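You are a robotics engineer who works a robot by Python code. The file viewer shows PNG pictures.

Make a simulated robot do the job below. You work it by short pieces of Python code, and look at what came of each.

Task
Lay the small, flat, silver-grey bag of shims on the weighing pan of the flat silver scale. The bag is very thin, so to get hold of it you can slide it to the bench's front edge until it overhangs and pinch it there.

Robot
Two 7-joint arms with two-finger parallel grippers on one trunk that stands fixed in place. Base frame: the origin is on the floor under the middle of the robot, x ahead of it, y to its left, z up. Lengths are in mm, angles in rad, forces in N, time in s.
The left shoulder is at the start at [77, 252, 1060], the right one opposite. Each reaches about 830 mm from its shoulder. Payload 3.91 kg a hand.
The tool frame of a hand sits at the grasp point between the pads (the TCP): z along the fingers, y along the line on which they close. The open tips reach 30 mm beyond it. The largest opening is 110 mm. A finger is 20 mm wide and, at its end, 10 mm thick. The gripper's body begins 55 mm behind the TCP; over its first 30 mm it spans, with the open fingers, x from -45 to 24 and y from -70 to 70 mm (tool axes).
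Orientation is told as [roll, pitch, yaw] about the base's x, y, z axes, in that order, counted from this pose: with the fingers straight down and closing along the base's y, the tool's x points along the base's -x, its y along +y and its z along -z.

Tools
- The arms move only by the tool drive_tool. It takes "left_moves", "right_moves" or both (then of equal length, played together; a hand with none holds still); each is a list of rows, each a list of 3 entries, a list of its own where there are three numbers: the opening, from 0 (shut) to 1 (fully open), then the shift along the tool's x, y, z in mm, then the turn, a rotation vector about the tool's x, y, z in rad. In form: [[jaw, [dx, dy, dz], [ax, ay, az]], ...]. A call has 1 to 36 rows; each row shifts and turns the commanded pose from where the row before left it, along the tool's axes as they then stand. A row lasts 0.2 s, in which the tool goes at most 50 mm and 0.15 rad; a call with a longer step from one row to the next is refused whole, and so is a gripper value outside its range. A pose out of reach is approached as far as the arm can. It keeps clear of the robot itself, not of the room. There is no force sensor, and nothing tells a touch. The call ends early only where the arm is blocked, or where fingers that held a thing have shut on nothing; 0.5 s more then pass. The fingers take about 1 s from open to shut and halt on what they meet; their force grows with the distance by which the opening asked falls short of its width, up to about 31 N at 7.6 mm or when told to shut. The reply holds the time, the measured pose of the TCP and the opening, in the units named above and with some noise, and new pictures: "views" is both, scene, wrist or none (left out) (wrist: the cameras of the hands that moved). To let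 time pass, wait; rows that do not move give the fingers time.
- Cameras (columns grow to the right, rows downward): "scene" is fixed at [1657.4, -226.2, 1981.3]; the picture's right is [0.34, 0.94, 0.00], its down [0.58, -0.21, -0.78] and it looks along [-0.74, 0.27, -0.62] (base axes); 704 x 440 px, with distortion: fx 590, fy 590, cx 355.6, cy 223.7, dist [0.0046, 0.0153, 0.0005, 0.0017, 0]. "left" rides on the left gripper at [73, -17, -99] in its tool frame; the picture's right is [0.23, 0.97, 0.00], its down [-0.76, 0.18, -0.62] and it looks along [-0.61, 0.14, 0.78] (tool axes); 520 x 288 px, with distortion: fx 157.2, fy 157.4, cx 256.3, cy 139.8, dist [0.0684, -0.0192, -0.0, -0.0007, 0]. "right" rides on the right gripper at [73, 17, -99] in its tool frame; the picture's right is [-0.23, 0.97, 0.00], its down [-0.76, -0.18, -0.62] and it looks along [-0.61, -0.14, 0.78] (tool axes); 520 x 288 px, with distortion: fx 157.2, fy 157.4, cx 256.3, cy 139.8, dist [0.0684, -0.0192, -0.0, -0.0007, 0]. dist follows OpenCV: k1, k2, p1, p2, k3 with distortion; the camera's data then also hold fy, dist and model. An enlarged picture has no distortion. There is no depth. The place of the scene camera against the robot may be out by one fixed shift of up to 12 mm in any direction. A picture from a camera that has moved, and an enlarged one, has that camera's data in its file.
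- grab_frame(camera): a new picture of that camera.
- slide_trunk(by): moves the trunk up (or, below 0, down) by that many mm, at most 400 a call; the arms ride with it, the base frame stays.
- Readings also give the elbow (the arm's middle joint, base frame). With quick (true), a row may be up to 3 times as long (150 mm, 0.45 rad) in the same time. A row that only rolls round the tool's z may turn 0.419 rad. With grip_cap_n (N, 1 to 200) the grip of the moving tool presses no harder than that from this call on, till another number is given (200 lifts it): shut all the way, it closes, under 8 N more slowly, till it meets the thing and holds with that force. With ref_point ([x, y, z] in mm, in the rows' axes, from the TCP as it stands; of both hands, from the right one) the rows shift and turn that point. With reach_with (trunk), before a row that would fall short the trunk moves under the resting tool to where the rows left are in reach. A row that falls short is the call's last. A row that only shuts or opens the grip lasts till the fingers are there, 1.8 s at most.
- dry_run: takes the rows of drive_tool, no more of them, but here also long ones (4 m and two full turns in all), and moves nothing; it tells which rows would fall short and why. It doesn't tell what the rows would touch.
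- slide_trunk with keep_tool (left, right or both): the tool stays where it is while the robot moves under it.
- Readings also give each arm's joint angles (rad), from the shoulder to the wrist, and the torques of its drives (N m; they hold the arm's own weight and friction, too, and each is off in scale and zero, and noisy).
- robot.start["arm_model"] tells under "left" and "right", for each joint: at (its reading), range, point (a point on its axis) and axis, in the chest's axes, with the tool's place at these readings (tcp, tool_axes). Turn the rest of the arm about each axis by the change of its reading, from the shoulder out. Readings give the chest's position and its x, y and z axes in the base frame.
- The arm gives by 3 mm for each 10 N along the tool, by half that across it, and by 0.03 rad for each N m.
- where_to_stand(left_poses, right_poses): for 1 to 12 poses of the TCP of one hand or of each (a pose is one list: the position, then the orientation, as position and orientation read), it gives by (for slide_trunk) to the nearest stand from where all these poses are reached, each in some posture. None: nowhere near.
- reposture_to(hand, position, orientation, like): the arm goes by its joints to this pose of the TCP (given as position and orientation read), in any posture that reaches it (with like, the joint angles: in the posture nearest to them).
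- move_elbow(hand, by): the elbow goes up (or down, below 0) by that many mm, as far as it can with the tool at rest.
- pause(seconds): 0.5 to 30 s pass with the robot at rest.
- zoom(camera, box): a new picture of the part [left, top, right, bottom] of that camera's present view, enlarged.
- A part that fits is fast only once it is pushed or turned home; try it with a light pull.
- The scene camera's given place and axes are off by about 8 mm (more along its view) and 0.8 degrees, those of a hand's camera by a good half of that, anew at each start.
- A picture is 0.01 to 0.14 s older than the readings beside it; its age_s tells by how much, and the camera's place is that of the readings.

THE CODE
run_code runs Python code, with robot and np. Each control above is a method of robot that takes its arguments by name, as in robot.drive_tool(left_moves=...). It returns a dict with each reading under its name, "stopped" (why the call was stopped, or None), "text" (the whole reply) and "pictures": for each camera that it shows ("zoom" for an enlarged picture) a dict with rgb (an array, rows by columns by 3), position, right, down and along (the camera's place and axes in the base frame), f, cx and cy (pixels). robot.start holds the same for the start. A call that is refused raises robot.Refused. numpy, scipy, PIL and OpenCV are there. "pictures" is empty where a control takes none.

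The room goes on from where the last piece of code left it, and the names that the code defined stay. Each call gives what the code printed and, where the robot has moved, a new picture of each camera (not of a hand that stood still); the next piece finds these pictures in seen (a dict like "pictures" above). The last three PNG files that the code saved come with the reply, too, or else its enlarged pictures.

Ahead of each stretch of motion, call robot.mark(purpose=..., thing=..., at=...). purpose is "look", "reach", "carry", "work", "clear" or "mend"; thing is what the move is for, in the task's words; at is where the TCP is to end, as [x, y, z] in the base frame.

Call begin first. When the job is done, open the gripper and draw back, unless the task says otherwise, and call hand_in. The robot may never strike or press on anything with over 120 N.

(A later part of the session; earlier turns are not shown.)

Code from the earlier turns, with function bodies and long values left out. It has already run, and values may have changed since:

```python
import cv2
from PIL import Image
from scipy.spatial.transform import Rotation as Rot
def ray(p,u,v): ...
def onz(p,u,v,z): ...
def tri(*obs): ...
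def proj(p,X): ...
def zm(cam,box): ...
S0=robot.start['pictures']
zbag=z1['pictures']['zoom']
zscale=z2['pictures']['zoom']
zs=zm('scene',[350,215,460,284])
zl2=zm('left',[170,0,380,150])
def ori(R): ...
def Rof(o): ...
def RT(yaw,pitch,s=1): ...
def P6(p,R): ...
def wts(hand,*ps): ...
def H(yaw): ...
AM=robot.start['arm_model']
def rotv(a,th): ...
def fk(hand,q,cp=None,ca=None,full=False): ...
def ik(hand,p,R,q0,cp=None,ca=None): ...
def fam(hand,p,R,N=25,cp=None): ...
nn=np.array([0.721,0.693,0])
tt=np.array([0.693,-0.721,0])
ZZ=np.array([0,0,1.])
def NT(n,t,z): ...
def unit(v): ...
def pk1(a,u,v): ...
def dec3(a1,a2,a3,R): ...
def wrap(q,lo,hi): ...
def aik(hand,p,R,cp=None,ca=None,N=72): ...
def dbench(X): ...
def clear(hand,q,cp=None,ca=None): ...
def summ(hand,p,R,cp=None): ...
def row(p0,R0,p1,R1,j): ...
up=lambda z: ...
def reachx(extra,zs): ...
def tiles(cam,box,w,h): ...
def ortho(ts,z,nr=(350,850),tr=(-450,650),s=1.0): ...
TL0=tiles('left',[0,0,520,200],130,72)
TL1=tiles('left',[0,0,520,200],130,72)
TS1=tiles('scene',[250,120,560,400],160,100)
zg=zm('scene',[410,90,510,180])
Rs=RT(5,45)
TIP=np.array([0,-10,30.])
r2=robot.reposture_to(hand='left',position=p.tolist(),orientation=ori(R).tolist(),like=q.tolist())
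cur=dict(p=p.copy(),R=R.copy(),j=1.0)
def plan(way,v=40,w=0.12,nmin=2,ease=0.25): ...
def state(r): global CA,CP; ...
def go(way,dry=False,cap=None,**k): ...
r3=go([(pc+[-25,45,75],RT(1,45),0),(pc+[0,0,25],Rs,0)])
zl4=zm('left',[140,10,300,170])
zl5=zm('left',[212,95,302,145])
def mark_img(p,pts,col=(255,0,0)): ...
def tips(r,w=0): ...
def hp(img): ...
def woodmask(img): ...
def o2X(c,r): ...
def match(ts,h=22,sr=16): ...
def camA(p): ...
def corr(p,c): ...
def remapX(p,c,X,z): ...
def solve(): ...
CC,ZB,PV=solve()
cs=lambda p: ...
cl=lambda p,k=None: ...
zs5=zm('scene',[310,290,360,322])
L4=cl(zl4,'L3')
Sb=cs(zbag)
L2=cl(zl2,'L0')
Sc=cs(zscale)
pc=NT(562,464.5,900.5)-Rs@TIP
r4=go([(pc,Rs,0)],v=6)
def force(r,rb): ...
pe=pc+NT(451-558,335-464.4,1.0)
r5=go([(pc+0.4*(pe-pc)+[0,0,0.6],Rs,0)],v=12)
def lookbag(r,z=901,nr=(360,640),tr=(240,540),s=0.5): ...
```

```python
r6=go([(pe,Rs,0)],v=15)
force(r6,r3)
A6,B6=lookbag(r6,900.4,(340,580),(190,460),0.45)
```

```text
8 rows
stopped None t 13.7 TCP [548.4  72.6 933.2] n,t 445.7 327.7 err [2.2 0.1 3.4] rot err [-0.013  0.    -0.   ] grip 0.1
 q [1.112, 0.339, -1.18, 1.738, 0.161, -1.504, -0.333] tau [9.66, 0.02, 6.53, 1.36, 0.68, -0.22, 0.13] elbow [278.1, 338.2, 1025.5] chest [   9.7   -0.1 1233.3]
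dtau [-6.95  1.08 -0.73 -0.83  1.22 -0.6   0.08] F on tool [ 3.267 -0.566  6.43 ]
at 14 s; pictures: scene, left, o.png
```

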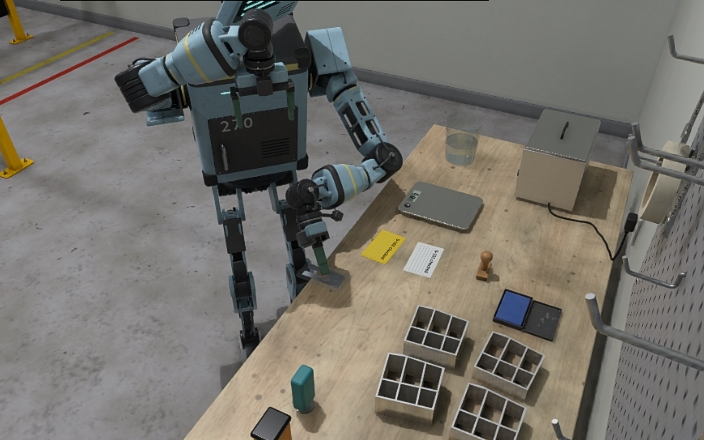

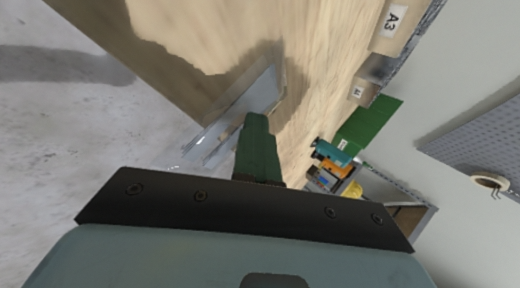

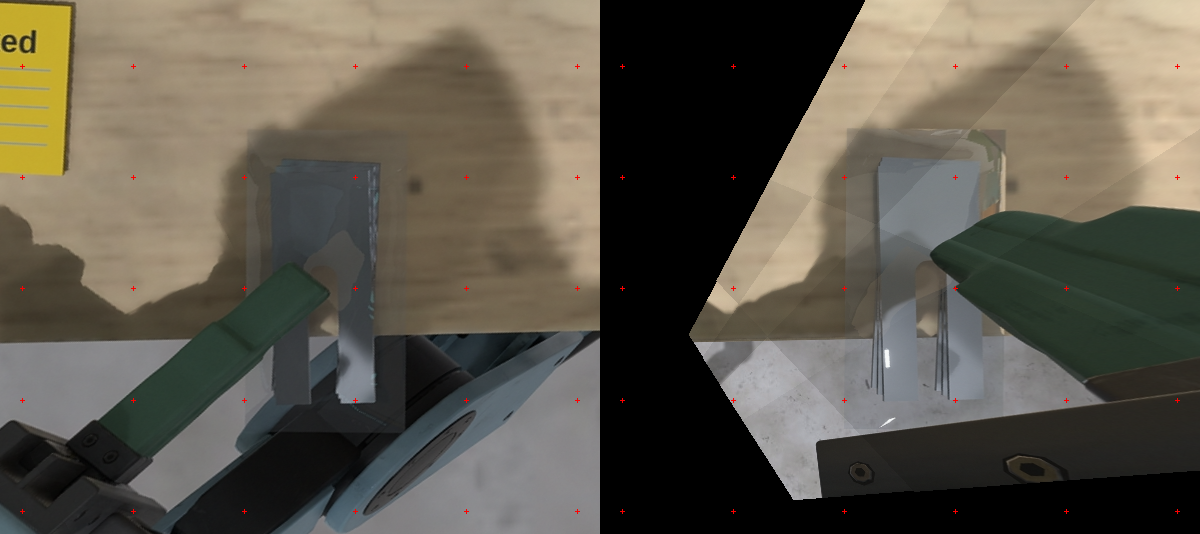

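```python
def simq(q,ps,sub=4):
    lo,hi=np.array(AM['left']['range']).T;q=np.array(q,float);out=[]
    for p_,R_,*_ in ps:
        for it in range(12):
            P,Rt,pts,axs=fk('left',q,full=True)
            J=np.array([np.r_[np.cross(a,P-x)/1000,a*0.3] for a,x in zip(axs,pts)]).T
            e=np.r_[(p_-P)/1000,0.3*Rot.from_matrix(R_@Rt.T).as_rotvec()]
            dq=J.T@np.linalg.solve(J@J.T+1e-5*np.eye(6),e);q=np.clip(q+dq*min(1,0.05/(np.abs(dq).max()+1e-9)),lo,hi)
        out.append(q.copy())
    return out
def PR(r): return np.array(r['left_position']),Rof(r['left_orientation'])
def lin(a,b,N=10):
    rv=Rot.from_matrix(a[1].T@b[1]).as_rotvec();return [(a[0]+(b[0]-a[0])*u,a[1]@Rot.from_rotvec(rv*u).as_matrix()) for u in np.linspace(0,1,N)]
print(simq(r2['left_joint angles'],lin(PR(r2),PR(r3)))[-1],r3['left_joint angles'])
print(simq(r4['left_joint angles'],lin(PR(r4),PR(r6)))[-1],r6['left_joint angles'])
Rp=RT(30,0)
pp=NT(403,337,902.7)-13*H(30)   # finger's covered part centred on the bag's axis
print('tip n',[(pp+Rp@[x,0,30])@nn for x in (-10,10)])
ppre=pp-48*H(30)
wayA=[(pe+[0,0,14],Rs,0),(pe+NT(-60,0,18),RT(16,28),0.2),(ppre+NT(-4,0,14),RT(27,7),0.32),(ppre,Rp,0.32)]
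rows,ps=plan(wayA)
def report(q,ps):
    Q=simq(q,ps)
    for (p_,R_,*j),q in zip(ps,Q):
        w=110*j[0] if j else 0;T=p_+R_@[0,-10-w/2,30];pts=fk('left',q,full=True)[2]
        print('tip n %.0f t %.0f z %.0f'%(T@nn,T@tt,T[2]),q.round(2),'elbow',pts[3].round(),'clear %.0f'%clear('left',q))
    return Q[-1]
q=report(r6['left_joint angles'],ps)
q=report(q,lin((ppre,Rp),(pp,Rp),3))
a=(pp+[0,0,80],RT(30,10));b=(NT(585,-84,985),RT(22,30));c=(NT(540,-84,965),RT(22,45))
q=report(q,lin((pp,Rp),a,3)+lin(a,b,10)+lin(b,c,3))
go(wayA,dry=True)
```

```text
[ 1.389  0.01  -1.116  0.884  0.324 -1.118 -0.584] [1.388, 0.005, -1.11, 0.878, 0.316, -1.114, -0.586]
[ 1.106  0.337 -1.172  1.742  0.156 -1.509 -0.339] [1.112, 0.339, -1.18, 1.738, 0.161, -1.504, -0.333]
tip n [np.float64(417.14508732595976), np.float64(421.938199422412)]
tip n 455 t 335 z 902 [ 1.11  0.34 -1.18  1.74  0.17 -1.51 -0.33] elbow [ 280.  337. 1024.] clear 124
tip n 455 t 335 z 915 [ 1.12  0.34 -1.17  1.76  0.19 -1.54 -0.34] elbow [ 283.  337. 1029.] clear 129
tip n 451 t 335 z 917 [ 1.12  0.33 -1.18  1.77  0.16 -1.56 -0.32] elbow [ 283.  334. 1028.] clear 128
tip n 434 t 335 z 917 [ 1.1   0.29 -1.22  1.79  0.03 -1.62 -0.24] elbow [ 281.  320. 1020.] clear 120
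tip n 412 t 334 z 916 [ 1.08  0.23 -1.3   1.79 -0.15 -1.71 -0.14] elbow [ 278.  299. 1010.] clear 111
tip n 396 t 334 z 915 [ 1.07  0.18 -1.36  1.76 -0.28 -1.78 -0.07] elbow [ 275.  281. 1004.] clear 109
tip n 383 t 333 z 910 [ 1.06  0.13 -1.42  1.71 -0.4  -1.84 -0.02] elbow [272. 264. 999.] clear 109
tip n 372 t 332 z 901 [ 1.04  0.07 -1.48  1.63 -0.5  -1.89  0.04] elbow [266. 246. 993.] clear 111
tip n 365 t 330 z 892 [ 1.02  0.02 -1.54  1.53 -0.59 -1.93  0.1 ] elbow [261. 230. 988.] clear 117
tip n 366 t 330 z 884 [ 1.01 -0.02 -1.58  1.43 -0.66 -1.96  0.15] elbow [256. 216. 986.] clear 124
tip n 370 t 330 z 878 [ 1.   -0.04 -1.61  1.34 -0.71 -1.97  0.19] elbow [253. 208. 984.] clear 129
tip n 373 t 330 z 875 [ 1.   -0.06 -1.62  1.29 -0.73 -1.97  0.21] elbow [251. 204. 983.] clear 132
tip n 373 t 330 z 893 [ 1.   -0.06 -1.62  1.29 -0.73 -1.97  0.21] elbow [251. 204. 983.] clear 132
tip n 396 t 335 z 893 [ 1.02 -0.03 -1.6   1.27 -0.71 -1.92  0.22] elbow [257. 211. 988.] clear 127
tip n 420 t 341 z 893 [ 1.04 -0.01 -1.58  1.24 -0.69 -1.87  0.24] elbow [263. 218. 992.] clear 121
tip n 420 t 341 z 893 [ 1.04 -0.01 -1.58  1.24 -0.69 -1.87  0.24] elbow [263. 218. 992.] clear 121
tip n 419 t 341 z 930 [ 1.08  0.03 -1.52  1.42 -0.62 -1.92  0.12] elbow [ 276.  232. 1004.] clear 122
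tip n 417 t 341 z 968 [ 1.13  0.05 -1.44  1.56 -0.54 -1.97  0.01] elbow [ 287.  238. 1017.] clear 128
tip n 417 t 341 z 968 [ 1.13  0.05 -1.44  1.56 -0.54 -1.97  0.01] elbow [ 287.  238. 1017.] clear 128
tip n 438 t 294 z 967 [ 1.1   0.21 -1.43  1.77 -0.51 -1.99 -0.02] elbow [ 280.  292. 1012.] clear 113
tip n 459 t 248 z 966 [ 1.07  0.37 -1.41  1.95 -0.48 -1.99 -0.03] elbow [ 267.  343. 1012.] clear 110
tip n 480 t 202 z 965 [ 1.04  0.53 -1.38  2.11 -0.43 -1.96 -0.02] elbow [ 246.  394. 1018.] clear 113
tip n 501 t 156 z 965 [ 1.    0.7  -1.35  2.24 -0.38 -1.91 -0.  ] elbow [ 220.  445. 1033.] clear 124
tip n 522 t 109 z 964 [ 0.96  0.89 -1.31  2.35 -0.31 -1.82  0.04] elbow [ 186.  492. 1057.] clear 143
tip n 542 t 63 z 963 [ 0.93  1.09 -1.29  2.42 -0.24 -1.69  0.1 ] elbow [ 147.  534. 1094.] clear 166
tip n 563 t 17 z 963 [ 0.89  1.31 -1.27  2.46 -0.18 -1.51  0.18] elbow [ 104.  566. 1142.] clear 172
tip n 584 t -30 z 962 [ 0.87  1.52 -1.27  2.47 -0.14 -1.3   0.27] elbow [  62.  583. 1197.] clear 174
tip n 605 t -76 z 961 [ 0.85  1.71 -1.3   2.43 -0.15 -1.07  0.36] elbow [  26.  585. 1248.] clear 180
tip n 605 t -76 z 961 [ 0.85  1.71 -1.3   2.43 -0.15 -1.07  0.36] elbow [  26.  585. 1248.] clear 180
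tip n 579 t -77 z 949 [ 0.85  1.72 -1.27  2.48  0.02 -1.07  0.27] elbow [  25.  585. 1250.] clear 191
tip n 553 t -79 z 937 [ 0.85  1.71 -1.24  2.51  0.2  -1.08  0.18] elbow [  27.  585. 1249.] clear 199
11 rows; dry: every row is in reach
at 14 s; pictures: scene
```

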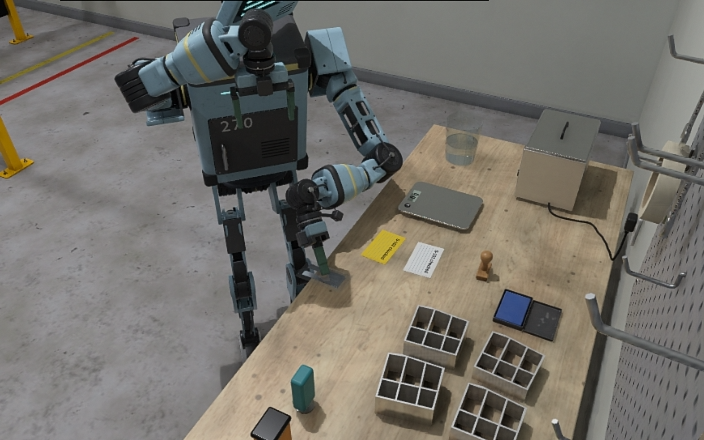

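```python
YP=24
Rp=RT(YP,0)
pp=NT(403,337,902.7)-13.5*H(YP)
print('tip n',[(pp+Rp@[x,0,30])@nn for x in (-10,10)])
ppre=pp-50*H(YP)
wayA=[(pe+[0,0,15],Rs,0),(pe+NT(-60,0,21),RT(14,28),0.18),(ppre+NT(-2,0,20),RT(22,8),0.3),(ppre,Rp,0.3)]
rows,ps=plan(wayA);q=report(r6['left_joint angles'],ps)
robot.mark(purpose='reach',thing='bag of shims',at=pp.tolist())
r7=go(wayA)
A7,B7=lookbag(r7,900.4,(340,580),(190,460),0.45)
zl7=zm('left',[190,20,330,150])
Image.fromarray(mark_img(cl(zl7),tips(r7,r7['left_grip_width'])+[NT(a,b,900.4) for a in (386,428,522) for b in (301,373)])).resize((1040,578),Image.LANCZOS).save('a.png')
```

```text
tip n [np.float64(415.15679485720875), np.float64(421.95339250698214)]
tip n 455 t 335 z 902 [ 1.11  0.34 -1.18  1.74  0.17 -1.51 -0.33] elbow [ 280.  337. 1024.] clear 124
tip n 455 t 335 z 917 [ 1.13  0.34 -1.17  1.76  0.19 -1.54 -0.34] elbow [ 284.  337. 1029.] clear 129
tip n 445 t 335 z 919 [ 1.12  0.32 -1.19  1.78  0.12 -1.58 -0.3 ] elbow [ 283.  331. 1026.] clear 126
tip n 420 t 336 z 920 [ 1.09  0.26 -1.27  1.8  -0.07 -1.66 -0.19] elbow [ 280.  310. 1015.] clear 115
tip n 398 t 335 z 919 [ 1.07  0.2  -1.35  1.79 -0.26 -1.75 -0.1 ] elbow [ 276.  289. 1006.] clear 109
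tip n 382 t 331 z 914 [ 1.05  0.15 -1.43  1.75 -0.4  -1.82 -0.03] elbow [271. 273. 999.] clear 106
tip n 369 t 327 z 903 [ 1.03  0.11 -1.51  1.68 -0.54 -1.87  0.03] elbow [264. 257. 991.] clear 106
tip n 365 t 325 z 892 [ 1.01  0.07 -1.58  1.58 -0.65 -1.91  0.1 ] elbow [258. 244. 985.] clear 110
tip n 369 t 326 z 882 [ 1.    0.04 -1.62  1.47 -0.72 -1.91  0.16] elbow [254. 234. 982.] clear 114
tip n 372 t 326 z 876 [ 0.99  0.02 -1.64  1.41 -0.76 -1.91  0.19] elbow [251. 229. 980.] clear 116
9 rows
stopped None t 16.0 TCP [465.9  10.3 903.5] n,t 343.1 315.4 err [-0.2 -0.2  0.8] rot err [-0.005 -0.003 -0.001] grip 33.4
 q [0.899, 0.023, -1.529, 1.407, -0.894, -1.838, 0.129] tau [9.99, -4.31, 6.88, 3.29, -1.2, 0.06, 0.05] elbow [229.6, 230.6, 960.0] chest [   9.9    0.  1233.3]
at 16 s; pictures: scene, left, o.png, a.png
```

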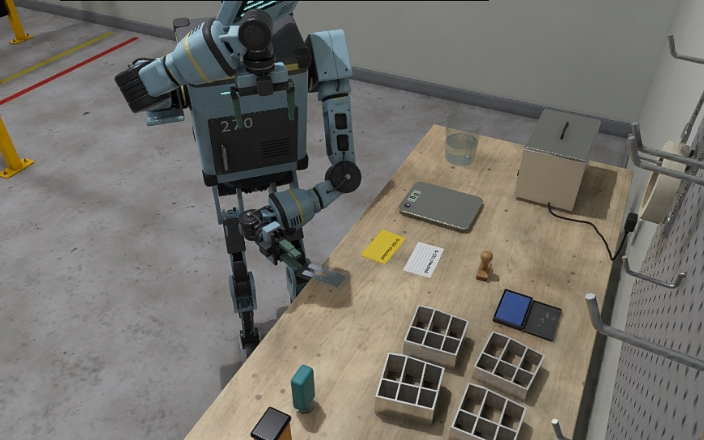

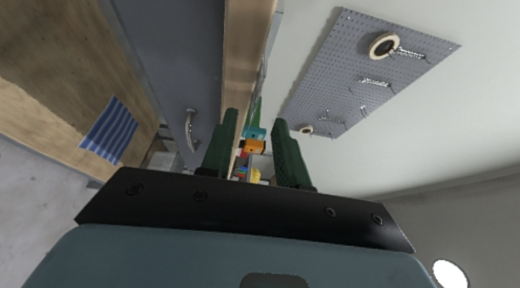

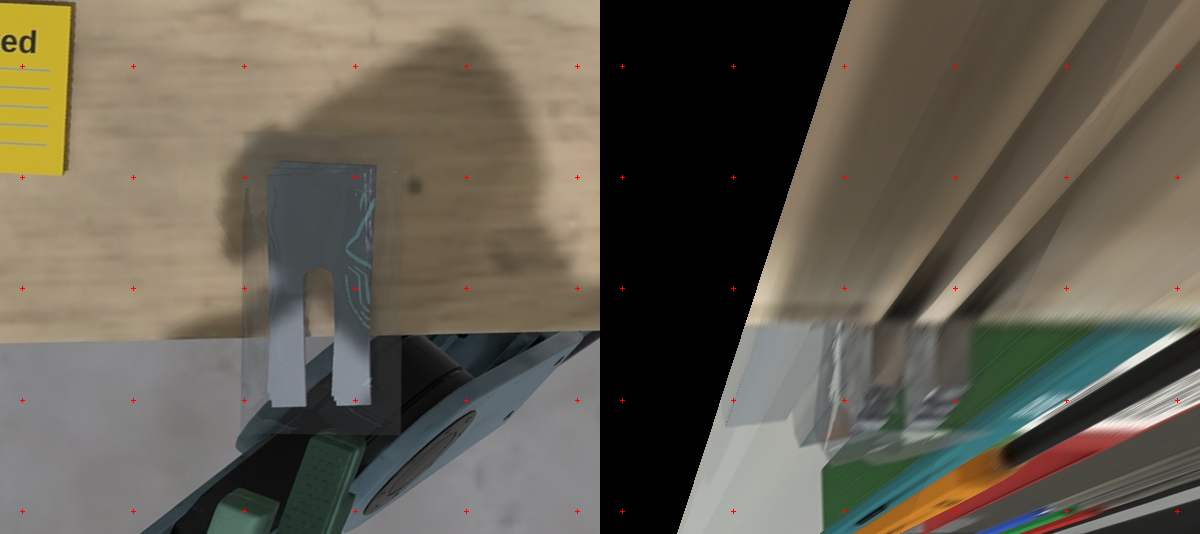

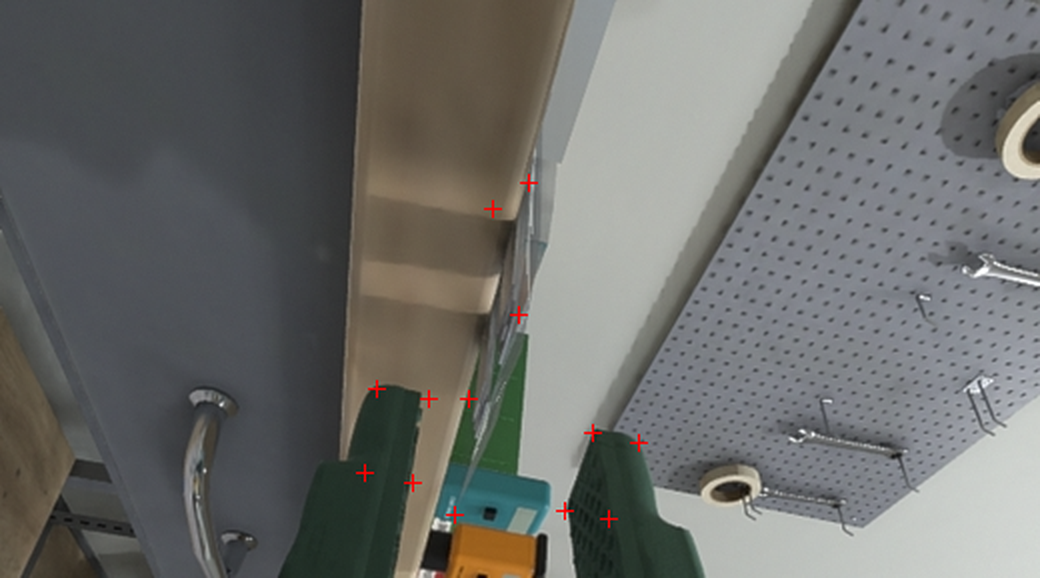

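```python
def on_plane(p,u,v,nrm,d):
    o,r=ray(p,u,v);return o+r*(d-o@nrm)/(r@nrm)
ne=nn-0.0215*tt
for c_,nm in ((cl(zl7),'corr'),(zl7,'nominal')):
    print(nm,c_['position'])
    for u,v in [(574,0),(541,130),(455,450),(424,565)]:
        X=on_plane(c_,u/2,v/2,ne,428-0.0215*337);print(' edge t %.0f z %.1f'%(X@tt,X[2]))
    P,Rm=PR(r7)
    for u,v,x in [(421,392,10),(590,432,10),(571,515,-10)]:
        X=on_plane(c_,u/2,v/2,Rm[:,0],P@Rm[:,0]+x);print(' finger',Rm.T@(X-P))
zl8=zm('left',[222,50,302,140])
Image.fromarray(zl8['rgb']).resize((1300,722),Image.LANCZOS).save('a.png')
```

```text
corr [347.101  43.615 884.048]
 edge t 265 z 899.3
 edge t 289 z 899.8
 edge t 401 z 901.0
 edge t 488 z 901.8
 finger [ 10.    -18.204  32.051]
 finger [10.    16.323 30.187]
 finger [-10.     18.275  28.764]
nominal [346.3  38.7 884.8]
 edge t 270 z 899.7
 edge t 295 z 900.1
 edge t 410 z 900.6
 edge t 500 z 900.9
 finger [ 10.    -18.353  21.057]
 finger [10.    13.887 19.163]
 finger [-10.     16.158  19.654]
at 16 s; pictures: a.png
```

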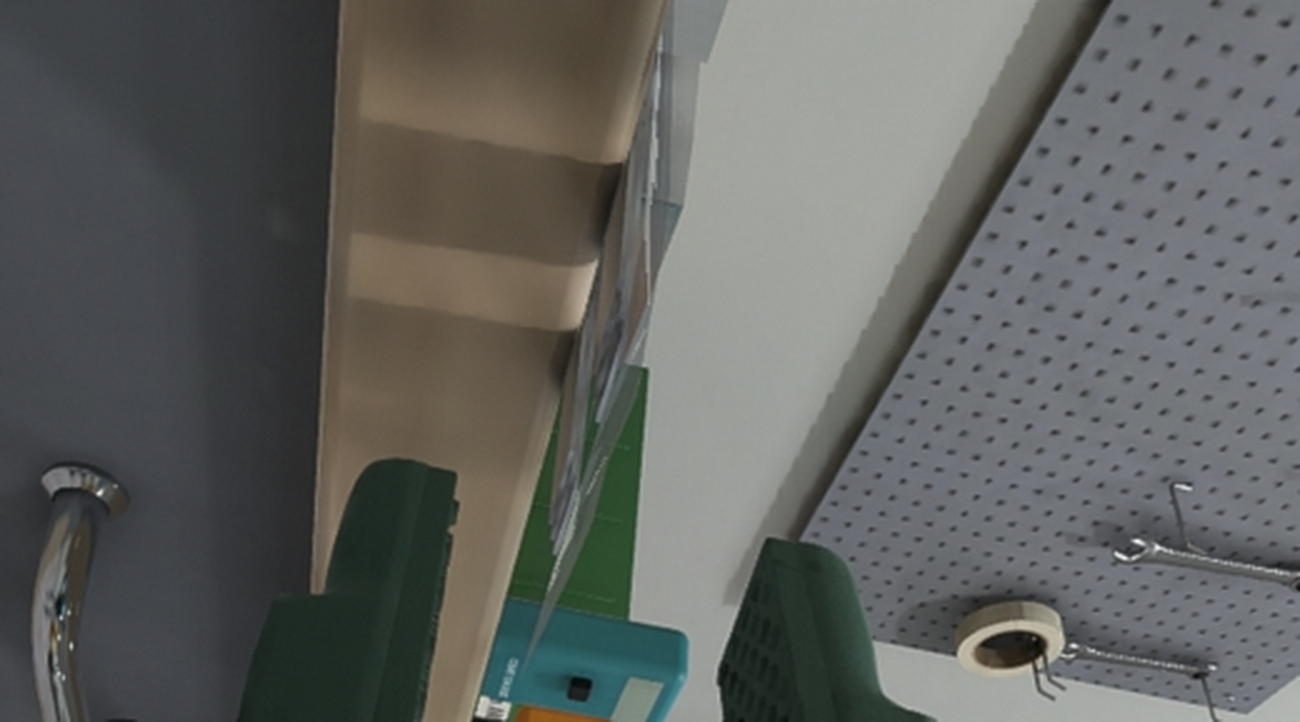

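```python
pp=pp+NT(-0.5,-1.5,0.2)
robot.mark(purpose='reach',thing='bag of shims',at=pp.tolist())
rows,ps=plan([(pp,Rp,0.22)],v=15)
rows.append([0.0,[0,0,0],[0,0,0]])
print(robot.dry_run(left_moves=rows)['text'])
r8=robot.drive_tool(left_moves=rows);cur.update(p=pp,R=Rp,j=0.0);state(r8);force(r8,r7)
A8,B8=lookbag(r8,900.4,(340,580),(190,460),0.45)
zl8=zm('left',[190,30,330,170])
Image.fromarray(zl8['rgb']).resize((1040,578),Image.LANCZOS).save('a.png')
```

```text
every row is in reach
stopped None t 17.6 TCP [509.6  31.9 902.8] n,t 389.5 330.2 err [-0.8  0.4 -0.1] rot err [-0.004 -0.002  0.002] grip 5.2
 q [0.923, 0.051, -1.45, 1.337, -0.876, -1.714, 0.147] tau [10.06, -3.29, 6.54, 2.72, -0.6, 0.12, 0.05] elbow [238.3, 239.3, 971.3] chest [   9.3    0.  1233.6]
dtau [ 0.07  1.02 -0.34 -0.57  0.6   0.06  0.  ] F on tool [-1.532 -0.602  2.422]
at 18 s; pictures: scene, left, o.png, a.png
```

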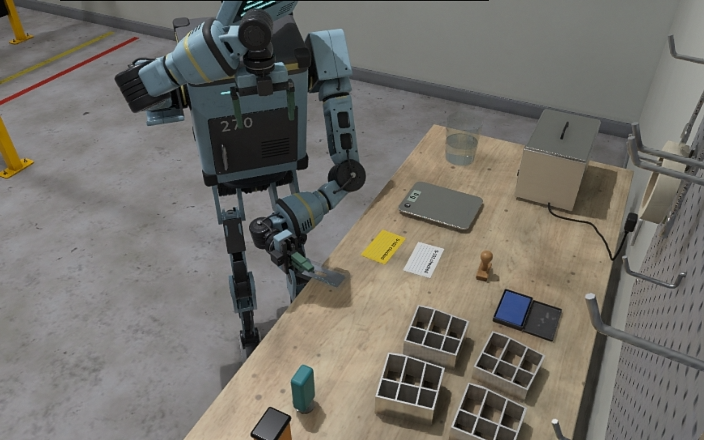

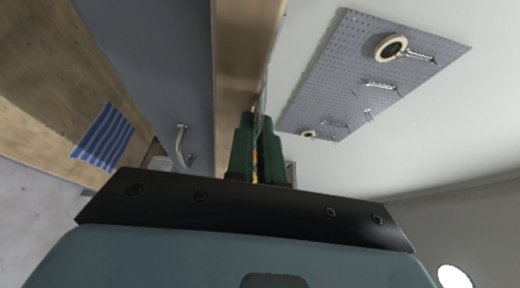

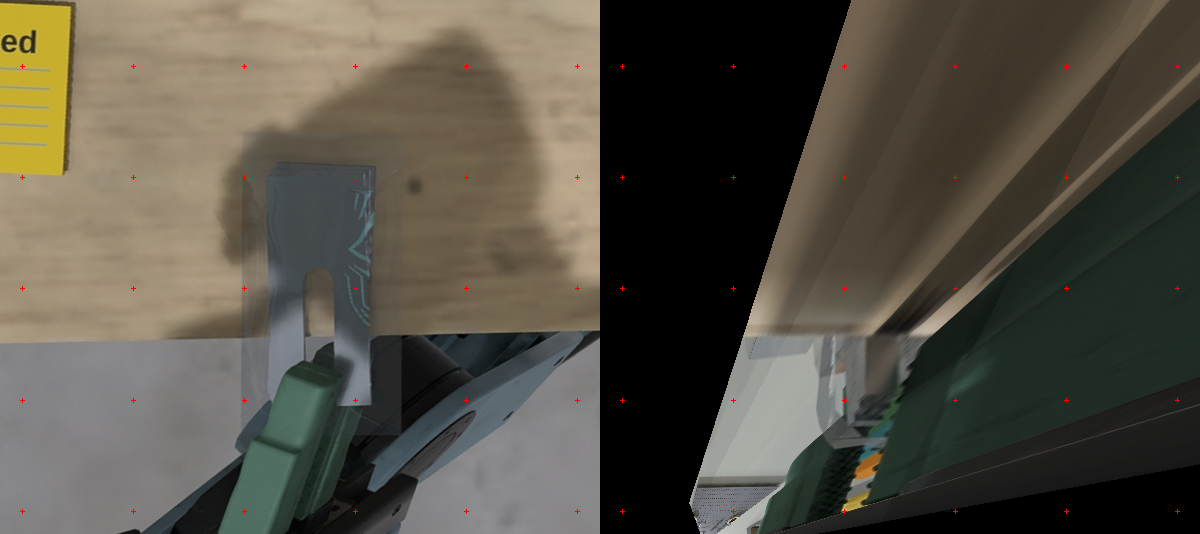

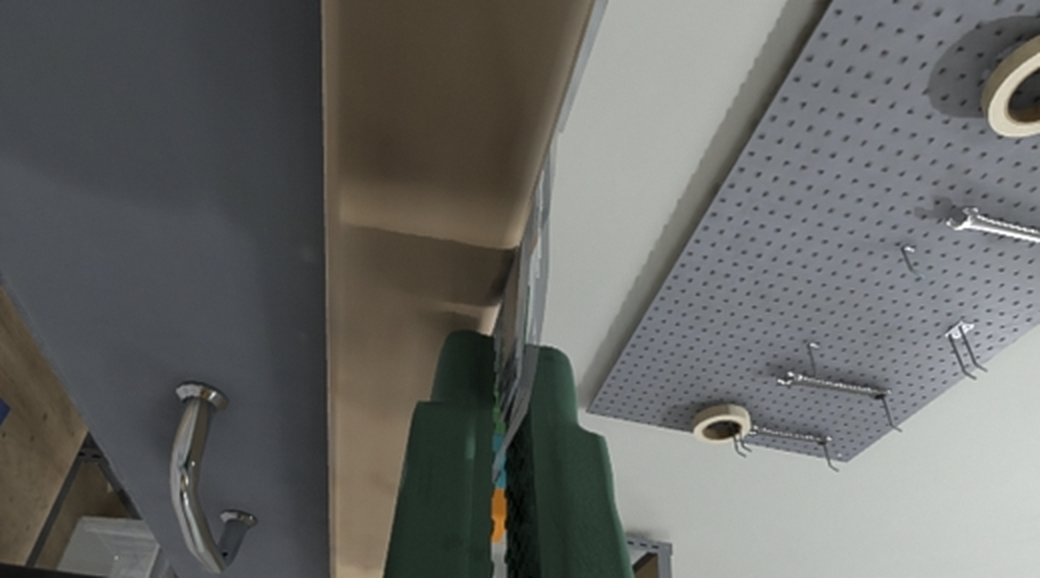

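```python
P8,R8=PR(r8)
nu=unit(nn);tu=unit(tt)
BT={k:Rp.T@(NT(a,b,P8[2]-2.6)-P8) for k,(a,b) in dict(FL=(520.5,299),FR=(520.5,371),NR=(384.5,371),NL=(384.5,299),F=(520.5,335),N=(384.5,335),C=(452.5,335)).items()}
print(BT)
G=onz(cs(zg),350,330,900.4);print('glass',G,'r',np.linalg.norm(onz(cs(zg),277,325,900.4)-G))
ZP=918.7
DY=-3.0
Rz=Rot.from_euler('z',DY,degrees=True).as_matrix();ub=Rz@nu;vb=Rz@tu
def Rtilt(th): return rotv(-vb,np.radians(th))@Rz@Rp
Cb=NT(641,-84,ZP);Fb=Cb+68*ub
R25=Rtilt(25);print(R25[:,2])
pdown=Fb-R25@BT['F'];print('pdown',pdown)
wayB=[(pp+[0,0,35],Rp,0),(pp+NT(15,-50,105),Rtilt(4),0),(pdown+NT(-15,70,55),Rtilt(21),0),(pdown+[0,0,14],R25,0)]
def report2(q,ps):
    Q=simq(q,ps)
    for (p_,R_,*j),q in zip(ps,Q):
        pts=fk('left',q,full=True)[2]
        X=np.vstack([np.linspace(pts[1],pts[3],10),np.linspace(pts[3],pts[4],4),np.linspace(pts[4],pts[5],10)])
        dg=np.hypot(np.maximum(np.linalg.norm((X-G)[:,:2],axis=1)-58,0),np.maximum(X[:,2]-1060,0)).min()
        body=min((p_+R_@[x,-70,z])[2] for x in (-45,24) for z in (-55,-115))
        print(p_.round(),'bag z %.0f body z %.0f cam z %.0f'%(min((p_+R_@b)[2] for b in BT.values()),body,(p_+R_@[77,-19,-96])[2]),q.round(2),'elbow',pts[3].round(),'clear %.0f glass %.0f'%(clear('left',q),dg))
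    return Q[-1]
rows,ps=plan(wayB,v=35);qB=report2(r8['left_joint angles'],ps)
go(wayB,dry=True,v=35)
```

```text
{'FL': array([ 73.792,  -2.6  , 112.64 ]), 'FR': array([  6.074,  -2.6  , 137.108]), 'NR': array([-40.143,  -2.6  ,   9.195]), 'NL': array([ 27.576,  -2.6  , -15.273]), 'F': array([ 39.933,  -2.6  , 124.874]), 'N': array([-6.284, -2.6  , -3.039]), 'C': array([16.825, -2.6  , 60.917])}
glass [147.114 672.772 900.4  ] r 50.373142970529855
[ 0.867  0.301 -0.397]
pdown [363.219 475.987 976.425]
[510.  32. 903.] bag z 900 body z 833 cam z 884 [ 0.92  0.05 -1.45  1.35 -0.87 -1.72  0.14] elbow [239. 239. 969.] clear 110 glass 371
[510.  32. 912.] bag z 910 body z 842 cam z 893 [ 0.93  0.06 -1.44  1.38 -0.87 -1.73  0.12] elbow [241. 242. 971.] clear 109 glass 369
[510.  32. 929.] bag z 927 body z 859 cam z 910 [ 0.95  0.07 -1.43  1.43 -0.86 -1.75  0.07] elbow [245. 246. 974.] clear 107 glass 367
[509.  34. 952.] bag z 949 body z 882 cam z 933 [ 0.97  0.09 -1.42  1.51 -0.85 -1.77  0.01] elbow [251. 253. 979.] clear 104 glass 363
[500.  49. 983.] bag z 977 body z 915 cam z 966 [ 0.99  0.17 -1.39  1.69 -0.81 -1.8  -0.07] elbow [255. 278. 984.] clear 97 glass 347
[ 488.   74. 1007.] bag z 996 body z 940 cam z 992 [ 0.99  0.26 -1.36  1.87 -0.77 -1.83 -0.13] elbow [254. 308. 988.] clear 92 glass 322
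[ 479.   99. 1012.] bag z 997 body z 947 cam z 999 [ 0.97  0.33 -1.34  1.97 -0.74 -1.84 -0.15] elbow [247. 333. 989.] clear 91 glass 296
[ 471.  129. 1017.] bag z 998 body z 952 cam z 1006 [ 0.96  0.42 -1.31  2.07 -0.7  -1.84 -0.15] elbow [238. 362. 993.] clear 93 glass 266
[ 463.  163. 1020.] bag z 998 body z 958 cam z 1011 [ 0.93  0.53 -1.28  2.17 -0.65 -1.83 -0.14] elbow [225. 395. 999.] clear 99 glass 231
[ 455.  199. 1023.] bag z 997 body z 963 cam z 1017 [ 0.91  0.65 -1.23  2.26 -0.59 -1.8  -0.12] elbow [ 209.  430. 1010.] clear 110 glass 193
[ 448.  237. 1026.] bag z 996 body z 967 cam z 1021 [ 0.88  0.78 -1.18  2.34 -0.52 -1.75 -0.08] elbow [ 188.  466. 1027.] clear 126 glass 153
[ 440.  276. 1028.] bag z 994 body z 971 cam z 1025 [ 0.84  0.92 -1.13  2.4  -0.44 -1.69 -0.02] elbow [ 163.  501. 1051.] clear 145 glass 114
[ 431.  314. 1030.] bag z 991 body z 974 cam z 1029 [ 0.81  1.08 -1.08  2.45 -0.36 -1.6   0.06] elbow [ 135.  533. 1083.] clear 170 glass 85
[ 422.  351. 1031.] bag z 989 body z 977 cam z 1032 [ 0.77  1.24 -1.05  2.47 -0.28 -1.5   0.16] elbow [ 107.  559. 1122.] clear 189 glass 88
[ 412.  385. 1031.] bag z 985 body z 980 cam z 1035 [ 0.74  1.4  -1.03  2.49 -0.23 -1.38  0.26] elbow [  80.  576. 1164.] clear 192 glass 117
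[ 400.  416. 1031.] bag z 982 body z 982 cam z 1037 [ 0.72  1.55 -1.04  2.48 -0.21 -1.26  0.37] elbow [  57.  584. 1207.] clear 196 glass 138
[ 388.  441. 1022.] bag z 969 body z 974 cam z 1029 [ 0.68  1.66 -1.07  2.47 -0.25 -1.17  0.49] elbow [  41.  586. 1236.] clear 190 glass 148
[ 376.  458. 1007.] bag z 952 body z 961 cam z 1016 [ 0.65  1.71 -1.12  2.44 -0.32 -1.11  0.58] elbow [  33.  585. 1251.] clear 179 glass 149
[368. 470. 996.] bag z 939 body z 951 cam z 1006 [ 0.63  1.74 -1.16  2.42 -0.37 -1.07  0.65] elbow [  30.  585. 1259.] clear 170 glass 145
[363. 476. 990.] bag z 933 body z 945 cam z 1000 [ 0.62  1.75 -1.18  2.4  -0.4  -1.05  0.69] elbow [  28.  584. 1263.] clear 166 glass 143
19 rows; dry: every row is in reach
at 18 s; pictures: scene
```

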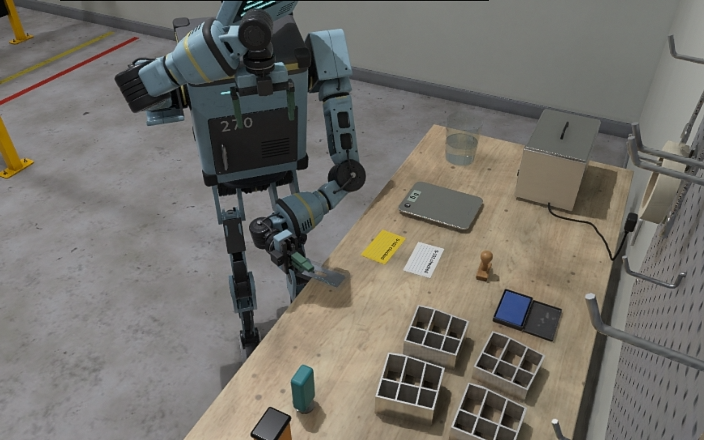

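```python
wayB=[(pp+[0,0,35],Rp,0),(pp+NT(22,-45,103),Rtilt(4),0),(pdown+NT(-4,70,46),Rtilt(21),0),(pdown+[0,0,12],R25,0)]
robot.mark(purpose='carry',thing='bag of shims',at=pdown.tolist())
r9=go(wayB,v=33)
print('bag low z',min((PR(r9)[0]+PR(r9)[1]@b)[2] for b in BT.values()))
zs9=zm('scene',[385,160,500,235]);zl9=zm('left',[130,0,350,160])
def bagpts(r):
    P,R=PR(r);return [P+R@BT[k] for k in ('FL','FR','NR','NL')]
Image.fromarray(mark_img(cs(zs9),bagpts(r9))).resize((1056,663),Image.LANCZOS).save('a.png')
Image.fromarray(mark_img(cl(zl9),bagpts(r9))).resize((1040,578),Image.LANCZOS).save('b.png')
```

```text
20 rows
stopped None t 22.0 TCP [363.7 475.3 989.9] n,t 591.6 -90.6 err [ 0.5 -0.7  1.5] rot err [-0.001  0.001 -0.001] grip 5.5
 q [0.489, 1.752, -1.061, 2.398, -0.408, -1.068, 0.717] tau [4.2, 8.71, 8.15, 0.24, -0.77, -0.34, 0.04] elbow [33.8, 583.5, 1266.5] chest [   9.7    0.1 1233.6]
bag low z 932.167163582869
at 22 s; pictures: scene, left, a.png, b.png
```

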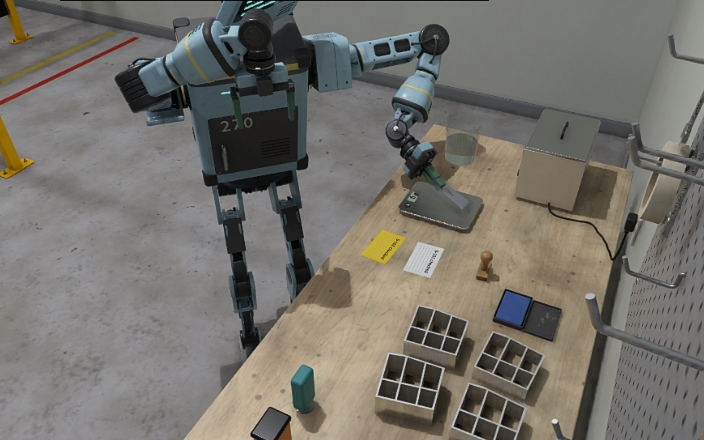

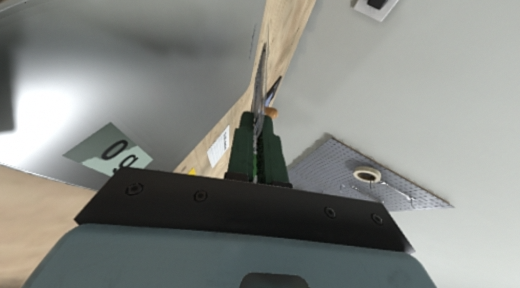

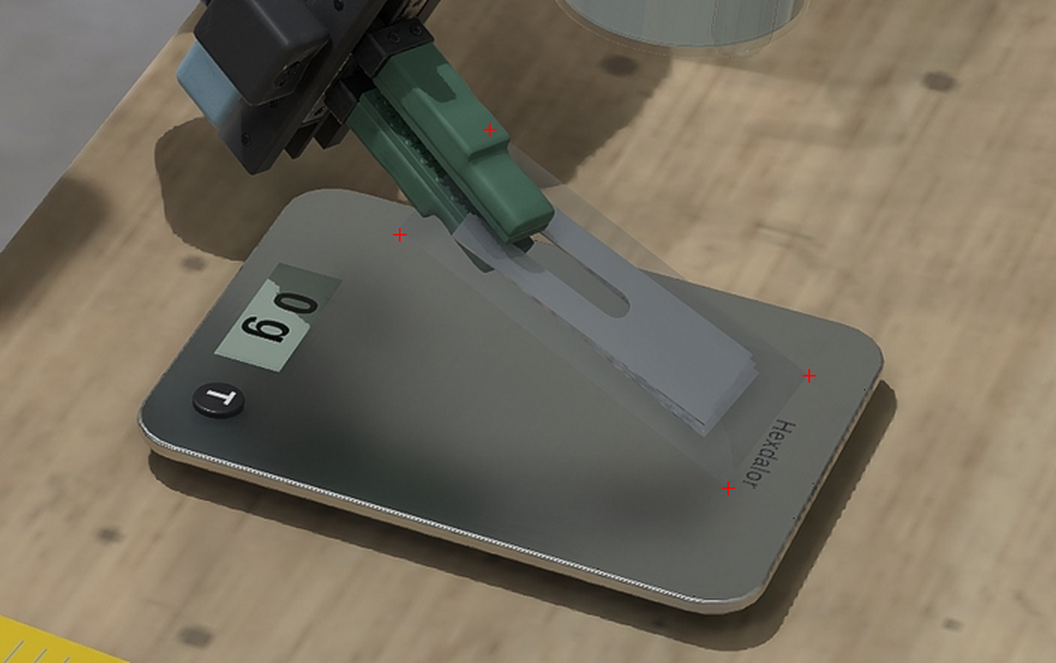

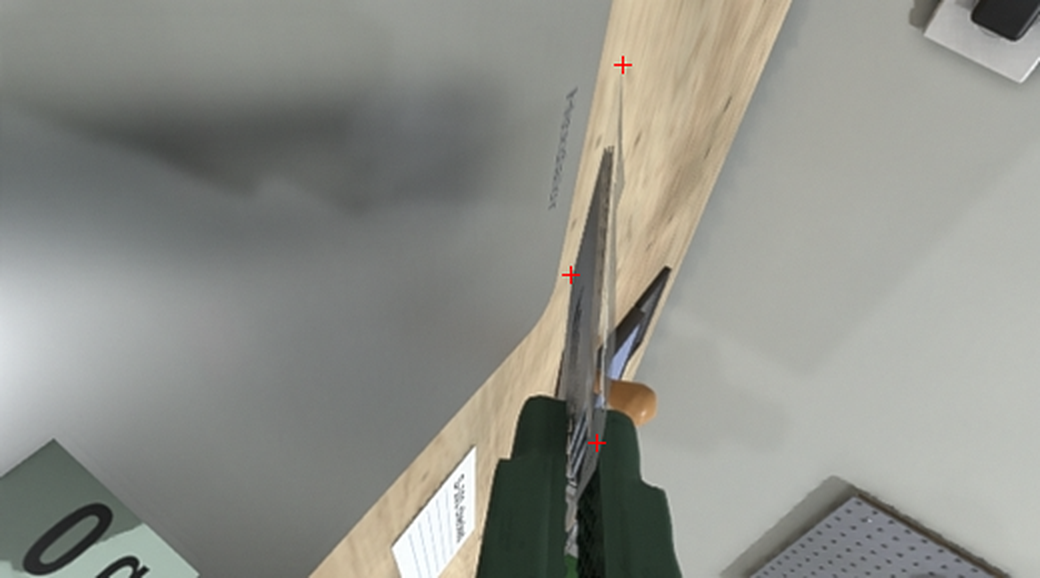

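```python
print(tri((cl(zl9),54/2-.25,439/2-.25),(cs(zs9),341/1.5,279/1.5)), tri((cl(zl9),54/2-.25,439/2-.25),(cs(zscale),225,145)))
def relpose(th,al,w,back=0):
    R=Rtilt(th);a=np.radians(al);N=Fb-136*np.cos(a)*ub+136*np.sin(a)*ZZ
    b=BT['N'].copy();b[1]=-w/2
    return (N-R@b-back*ub-0.8*ZZ,R,w/110)
def tipz(p_,R_,j): return min((p_+R_@[x,-55*j-y,z])[2] for x in (-10,10) for y,z in ((10,30),(15,3)))
wayC=[relpose(33,21,32),relpose(42,18.3,40),relpose(50,16.8,42,4),relpose(50,16.8,42,37)]
sv=dict(cur);cur.update(p=pdown-0.8*ZZ,R=R25,j=16/110)
rows,ps=plan(wayC,v=9,w=0.07);Q=simq(r9['left_joint angles'],ps)
for a,q in zip(ps,Q): print(a[0].round(),round(a[2]*110),'tip over pan %.1f'%(tipz(*a)-ZP),q.round(2))
cur.update(sv)
print(robot.dry_run(left_moves=[row(cur['p'],cur['R'],pdown-0.8*ZZ,R25,0)]+rows)['text'])
```

```text
(array([315.463, 456.573, 919.536]), [0.3, 0.3]) (array([315.416, 457.011, 919.741]), [0.0, 0.0])
[363. 476. 976.] 16 tip over pan 27.3 [ 0.48  1.72 -1.08  2.37 -0.44 -1.07  0.72]
[364. 476. 976.] 19 tip over pan 26.0 [ 0.48  1.73 -1.07  2.37 -0.41 -1.05  0.72]
[365. 477. 977.] 25 tip over pan 23.3 [ 0.49  1.75 -1.05  2.38 -0.34 -1.    0.71]
[366. 478. 977.] 32 tip over pan 19.8 [ 0.5   1.78 -1.02  2.37 -0.24 -0.93  0.69]
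[367. 479. 976.] 36 tip over pan 15.8 [ 0.5   1.8  -0.99  2.36 -0.14 -0.86  0.66]
[367. 480. 973.] 39 tip over pan 11.1 [ 0.49  1.81 -0.96  2.35 -0.03 -0.79  0.62]
[367. 479. 970.] 41 tip over pan 7.2 [ 0.48  1.83 -0.91  2.33  0.1  -0.72  0.56]
[366. 478. 967.] 42 tip over pan 4.2 [ 0.45  1.85 -0.87  2.31  0.23 -0.66  0.51]
[363. 476. 967.] 42 tip over pan 4.0 [ 0.45  1.85 -0.87  2.32  0.23 -0.66  0.51]
[358. 471. 967.] 42 tip over pan 4.0 [ 0.46  1.86 -0.89  2.35  0.21 -0.68  0.53]
[350. 464. 967.] 42 tip over pan 4.0 [ 0.47  1.86 -0.91  2.38  0.18 -0.7   0.56]
[344. 459. 967.] 42 tip over pan 4.0 [ 0.47  1.87 -0.93  2.41  0.15 -0.72  0.58]
[340. 456. 967.] 42 tip over pan 4.0 [ 0.47  1.87 -0.94  2.42  0.14 -0.73  0.59]
every row is in reach
at 22 s; pictures: scene
```

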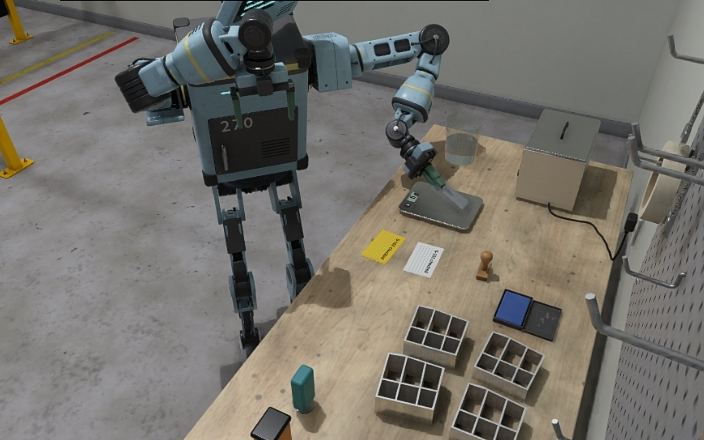

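```python
ZP=919.4;Cb=NT(640,-84,ZP);Fb=Cb+68*ub;pdown=Fb-R25@BT['F']-0.8*ZZ
robot.mark(purpose='carry',thing='bag of shims',at=pdown.tolist())
r10=go([(pdown,R25,0)],v=5);force(r10,r9)
print('bag low z',min(a[2] for a in bagpts(r10)))
zs10=zm('scene',[385,160,500,235])
wayC=[relpose(25,23,16),relpose(33,21,32),relpose(42,18.3,40),relpose(50,16.6,42,4)]
robot.mark(purpose='carry',thing='bag of shims',at=wayC[-1][0].tolist())
wayC[0]=(pdown,R25,16/110)
r11=go(wayC,v=9,w=0.065);force(r11,r9)
print('tip over pan',tipz(*PR(r11),r11['left_grip_width']/110)-ZP)
zs11=zm('scene',[385,160,500,235]);zl11=zm('left',[130,0,350,160])
```

```text
3 rows
stopped None t 23.0 TCP [363.5 475.6 976. ] n,t 591.7 -91.0 err [ 1.   0.3 -0.3] rot err [-0.004  0.     0.   ] grip 5.5
 q [0.475, 1.717, -1.077, 2.374, -0.445, -1.082, 0.724] tau [3.86, 8.75, 8.01, 0.95, -0.72, -0.3, 0.11] elbow [38.1, 586.5, 1256.4] chest [   9.8    0.1 1233.6]
dtau [-0.34  0.04 -0.14  0.71  0.05  0.04  0.07] F on tool [ 2.459  0.927 -1.016]
bag low z 918.6367830734936
9 rows
stopped None t 25.6 TCP [366.2 477.  966.8] n,t 594.6 -90.1 err [ 1.7  0.  -0.3] rot err [-0.004 -0.001  0.   ] grip 41.9
 q [0.517, 1.836, -0.918, 2.318, 0.246, -0.667, 0.476] tau [4.2, 9.21, 9.13, -0.84, -0.45, 0.1, 0.05] elbow [29.7, 577.7, 1297.2] chest [  10.6    1.2 1232.8]
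dtau [ 0.    0.5   0.98 -1.08  0.32  0.44  0.01] F on tool [-3.964  0.092  4.113]
tip over pan 3.276648226814359
at 26 s; pictures: scene, left, 406_zoom.png, 409_zoom.png, 410_zoom.png
```

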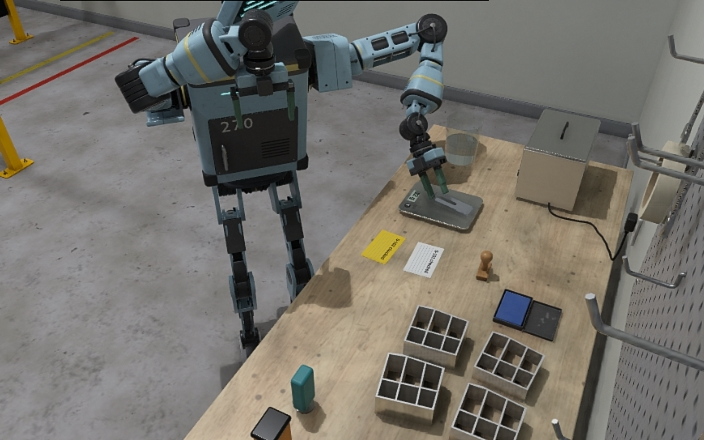

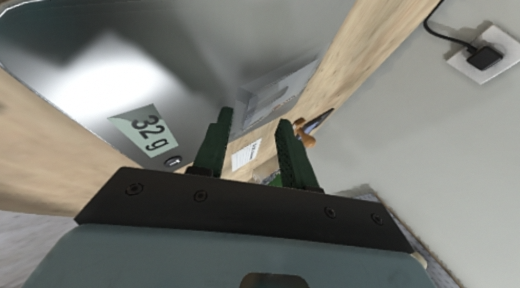

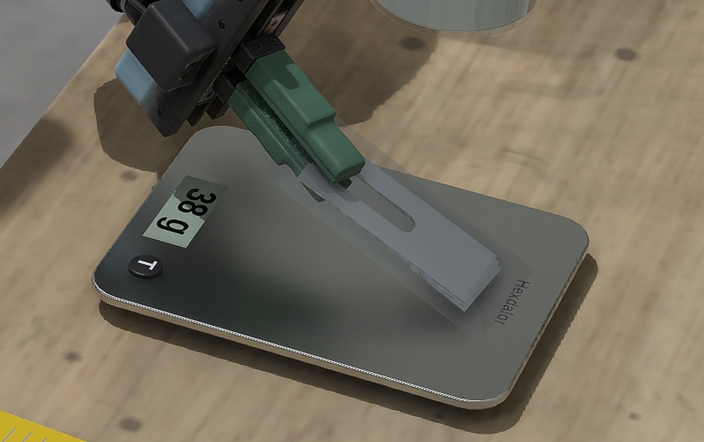

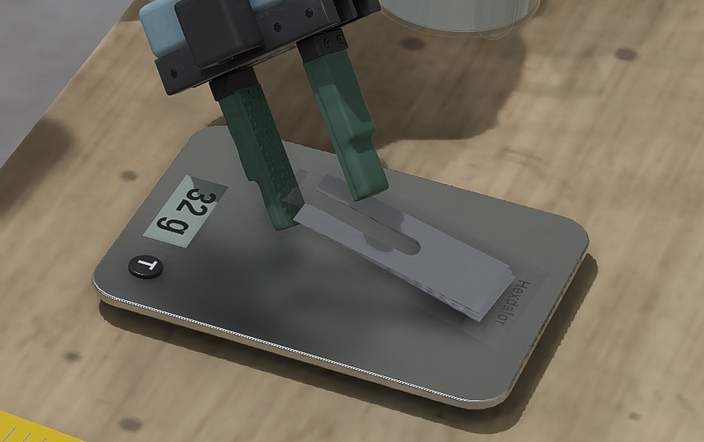

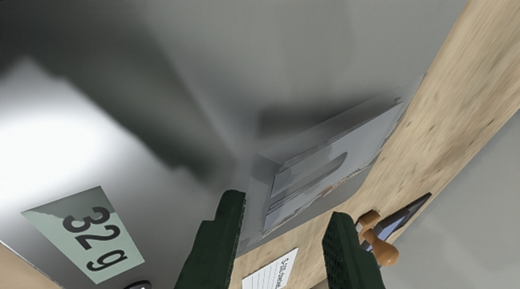

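```python
wD=[relpose(50,16.6,42,36)]
robot.mark(purpose='clear',thing='bag of shims',at=wD[0][0].tolist())
r12=go(wD,v=6)
print('tip over pan',tipz(*PR(r12),r12['left_grip_width']/110)-ZP)
zs12=zm('scene',[385,160,500,235]);zl12=zm('left',[130,0,350,160])
```

```text
7 rows
stopped None t 27.8 TCP [339.8 455.5 968.2] n,t 560.7 -92.9 err [-0.5 -0.6  1.1] rot err [-0.004 -0.001  0.   ] grip 41.9
 q [0.538, 1.862, -0.991, 2.423, 0.147, -0.738, 0.567] tau [4.29, 8.92, 8.15, 0.0, -0.45, 0.08, 0.04] elbow [29.0, 576.8, 1303.6] chest [  10.7    1.2 1232.8]
tip over pan 4.67664822681445
at 28 s; pictures: scene, left, 414_zoom.png, 415_zoom.png
```

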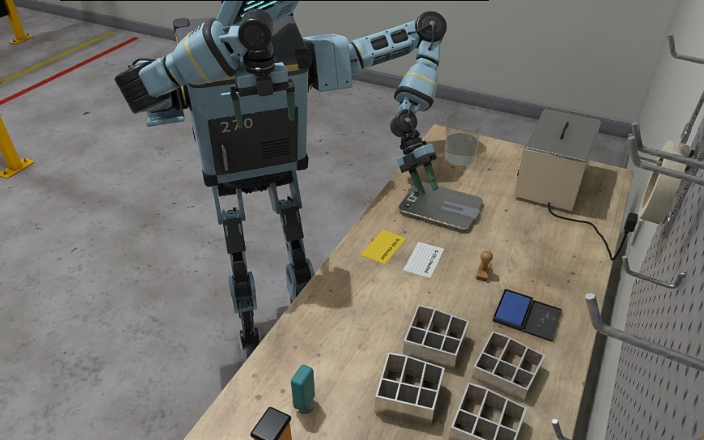

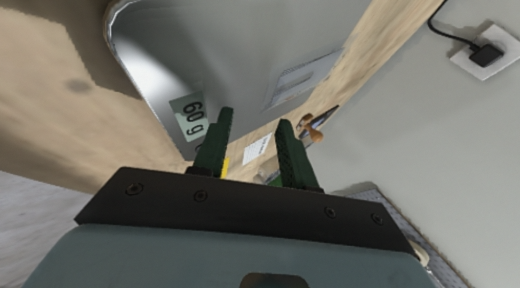

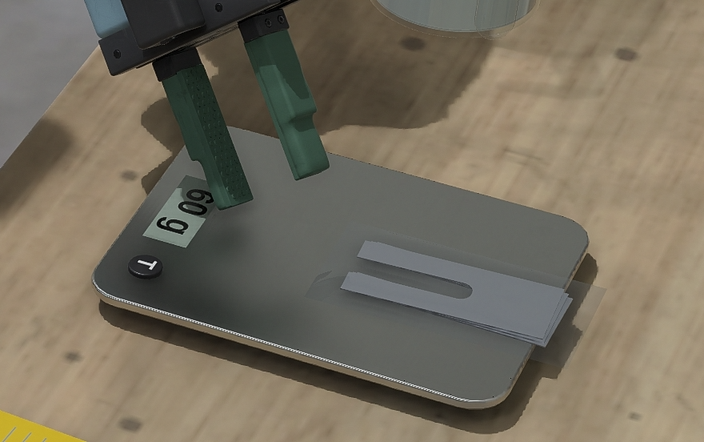

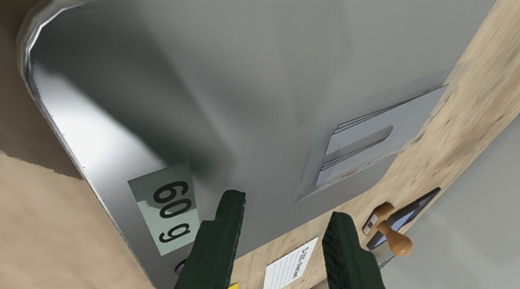

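```python
def lookpan():
    a=[cs(t) for t in tiles('scene',[385,160,505,245],80,50)];b=[cl(t) for t in tiles('left',[60,0,380,200],130,72)]
    nr=(480,780);tr=(-200,40);s=0.5;ims=[]
    for ts in (a,b):
        im=ortho(ts,ZP,nr,tr,s)
        for n_ in range(500,780,50):
            for t_ in range(-150,40,50): cv2.drawMarker(im,(int((t_-tr[0])/s),int((nr[1]-n_)/s)),(255,0,0),cv2.MARKER_CROSS,5,1)
        ims.append(im)
    Image.fromarray(np.hstack(ims)).save('o.png')
lookpan()
for a in [(606,288),(558,380),(304,298),(355,225)]:
    X=onz(cs(zs12),*a,ZP);print(X@nn,X@tt)
```

```text
746.8047264126858 -117.73367034201478
749.0447243785682 -35.13063036634678
614.887118038389 -39.045089749924614
615.2440475901044 -109.3546855212827
at 28 s; pictures: o.png
```

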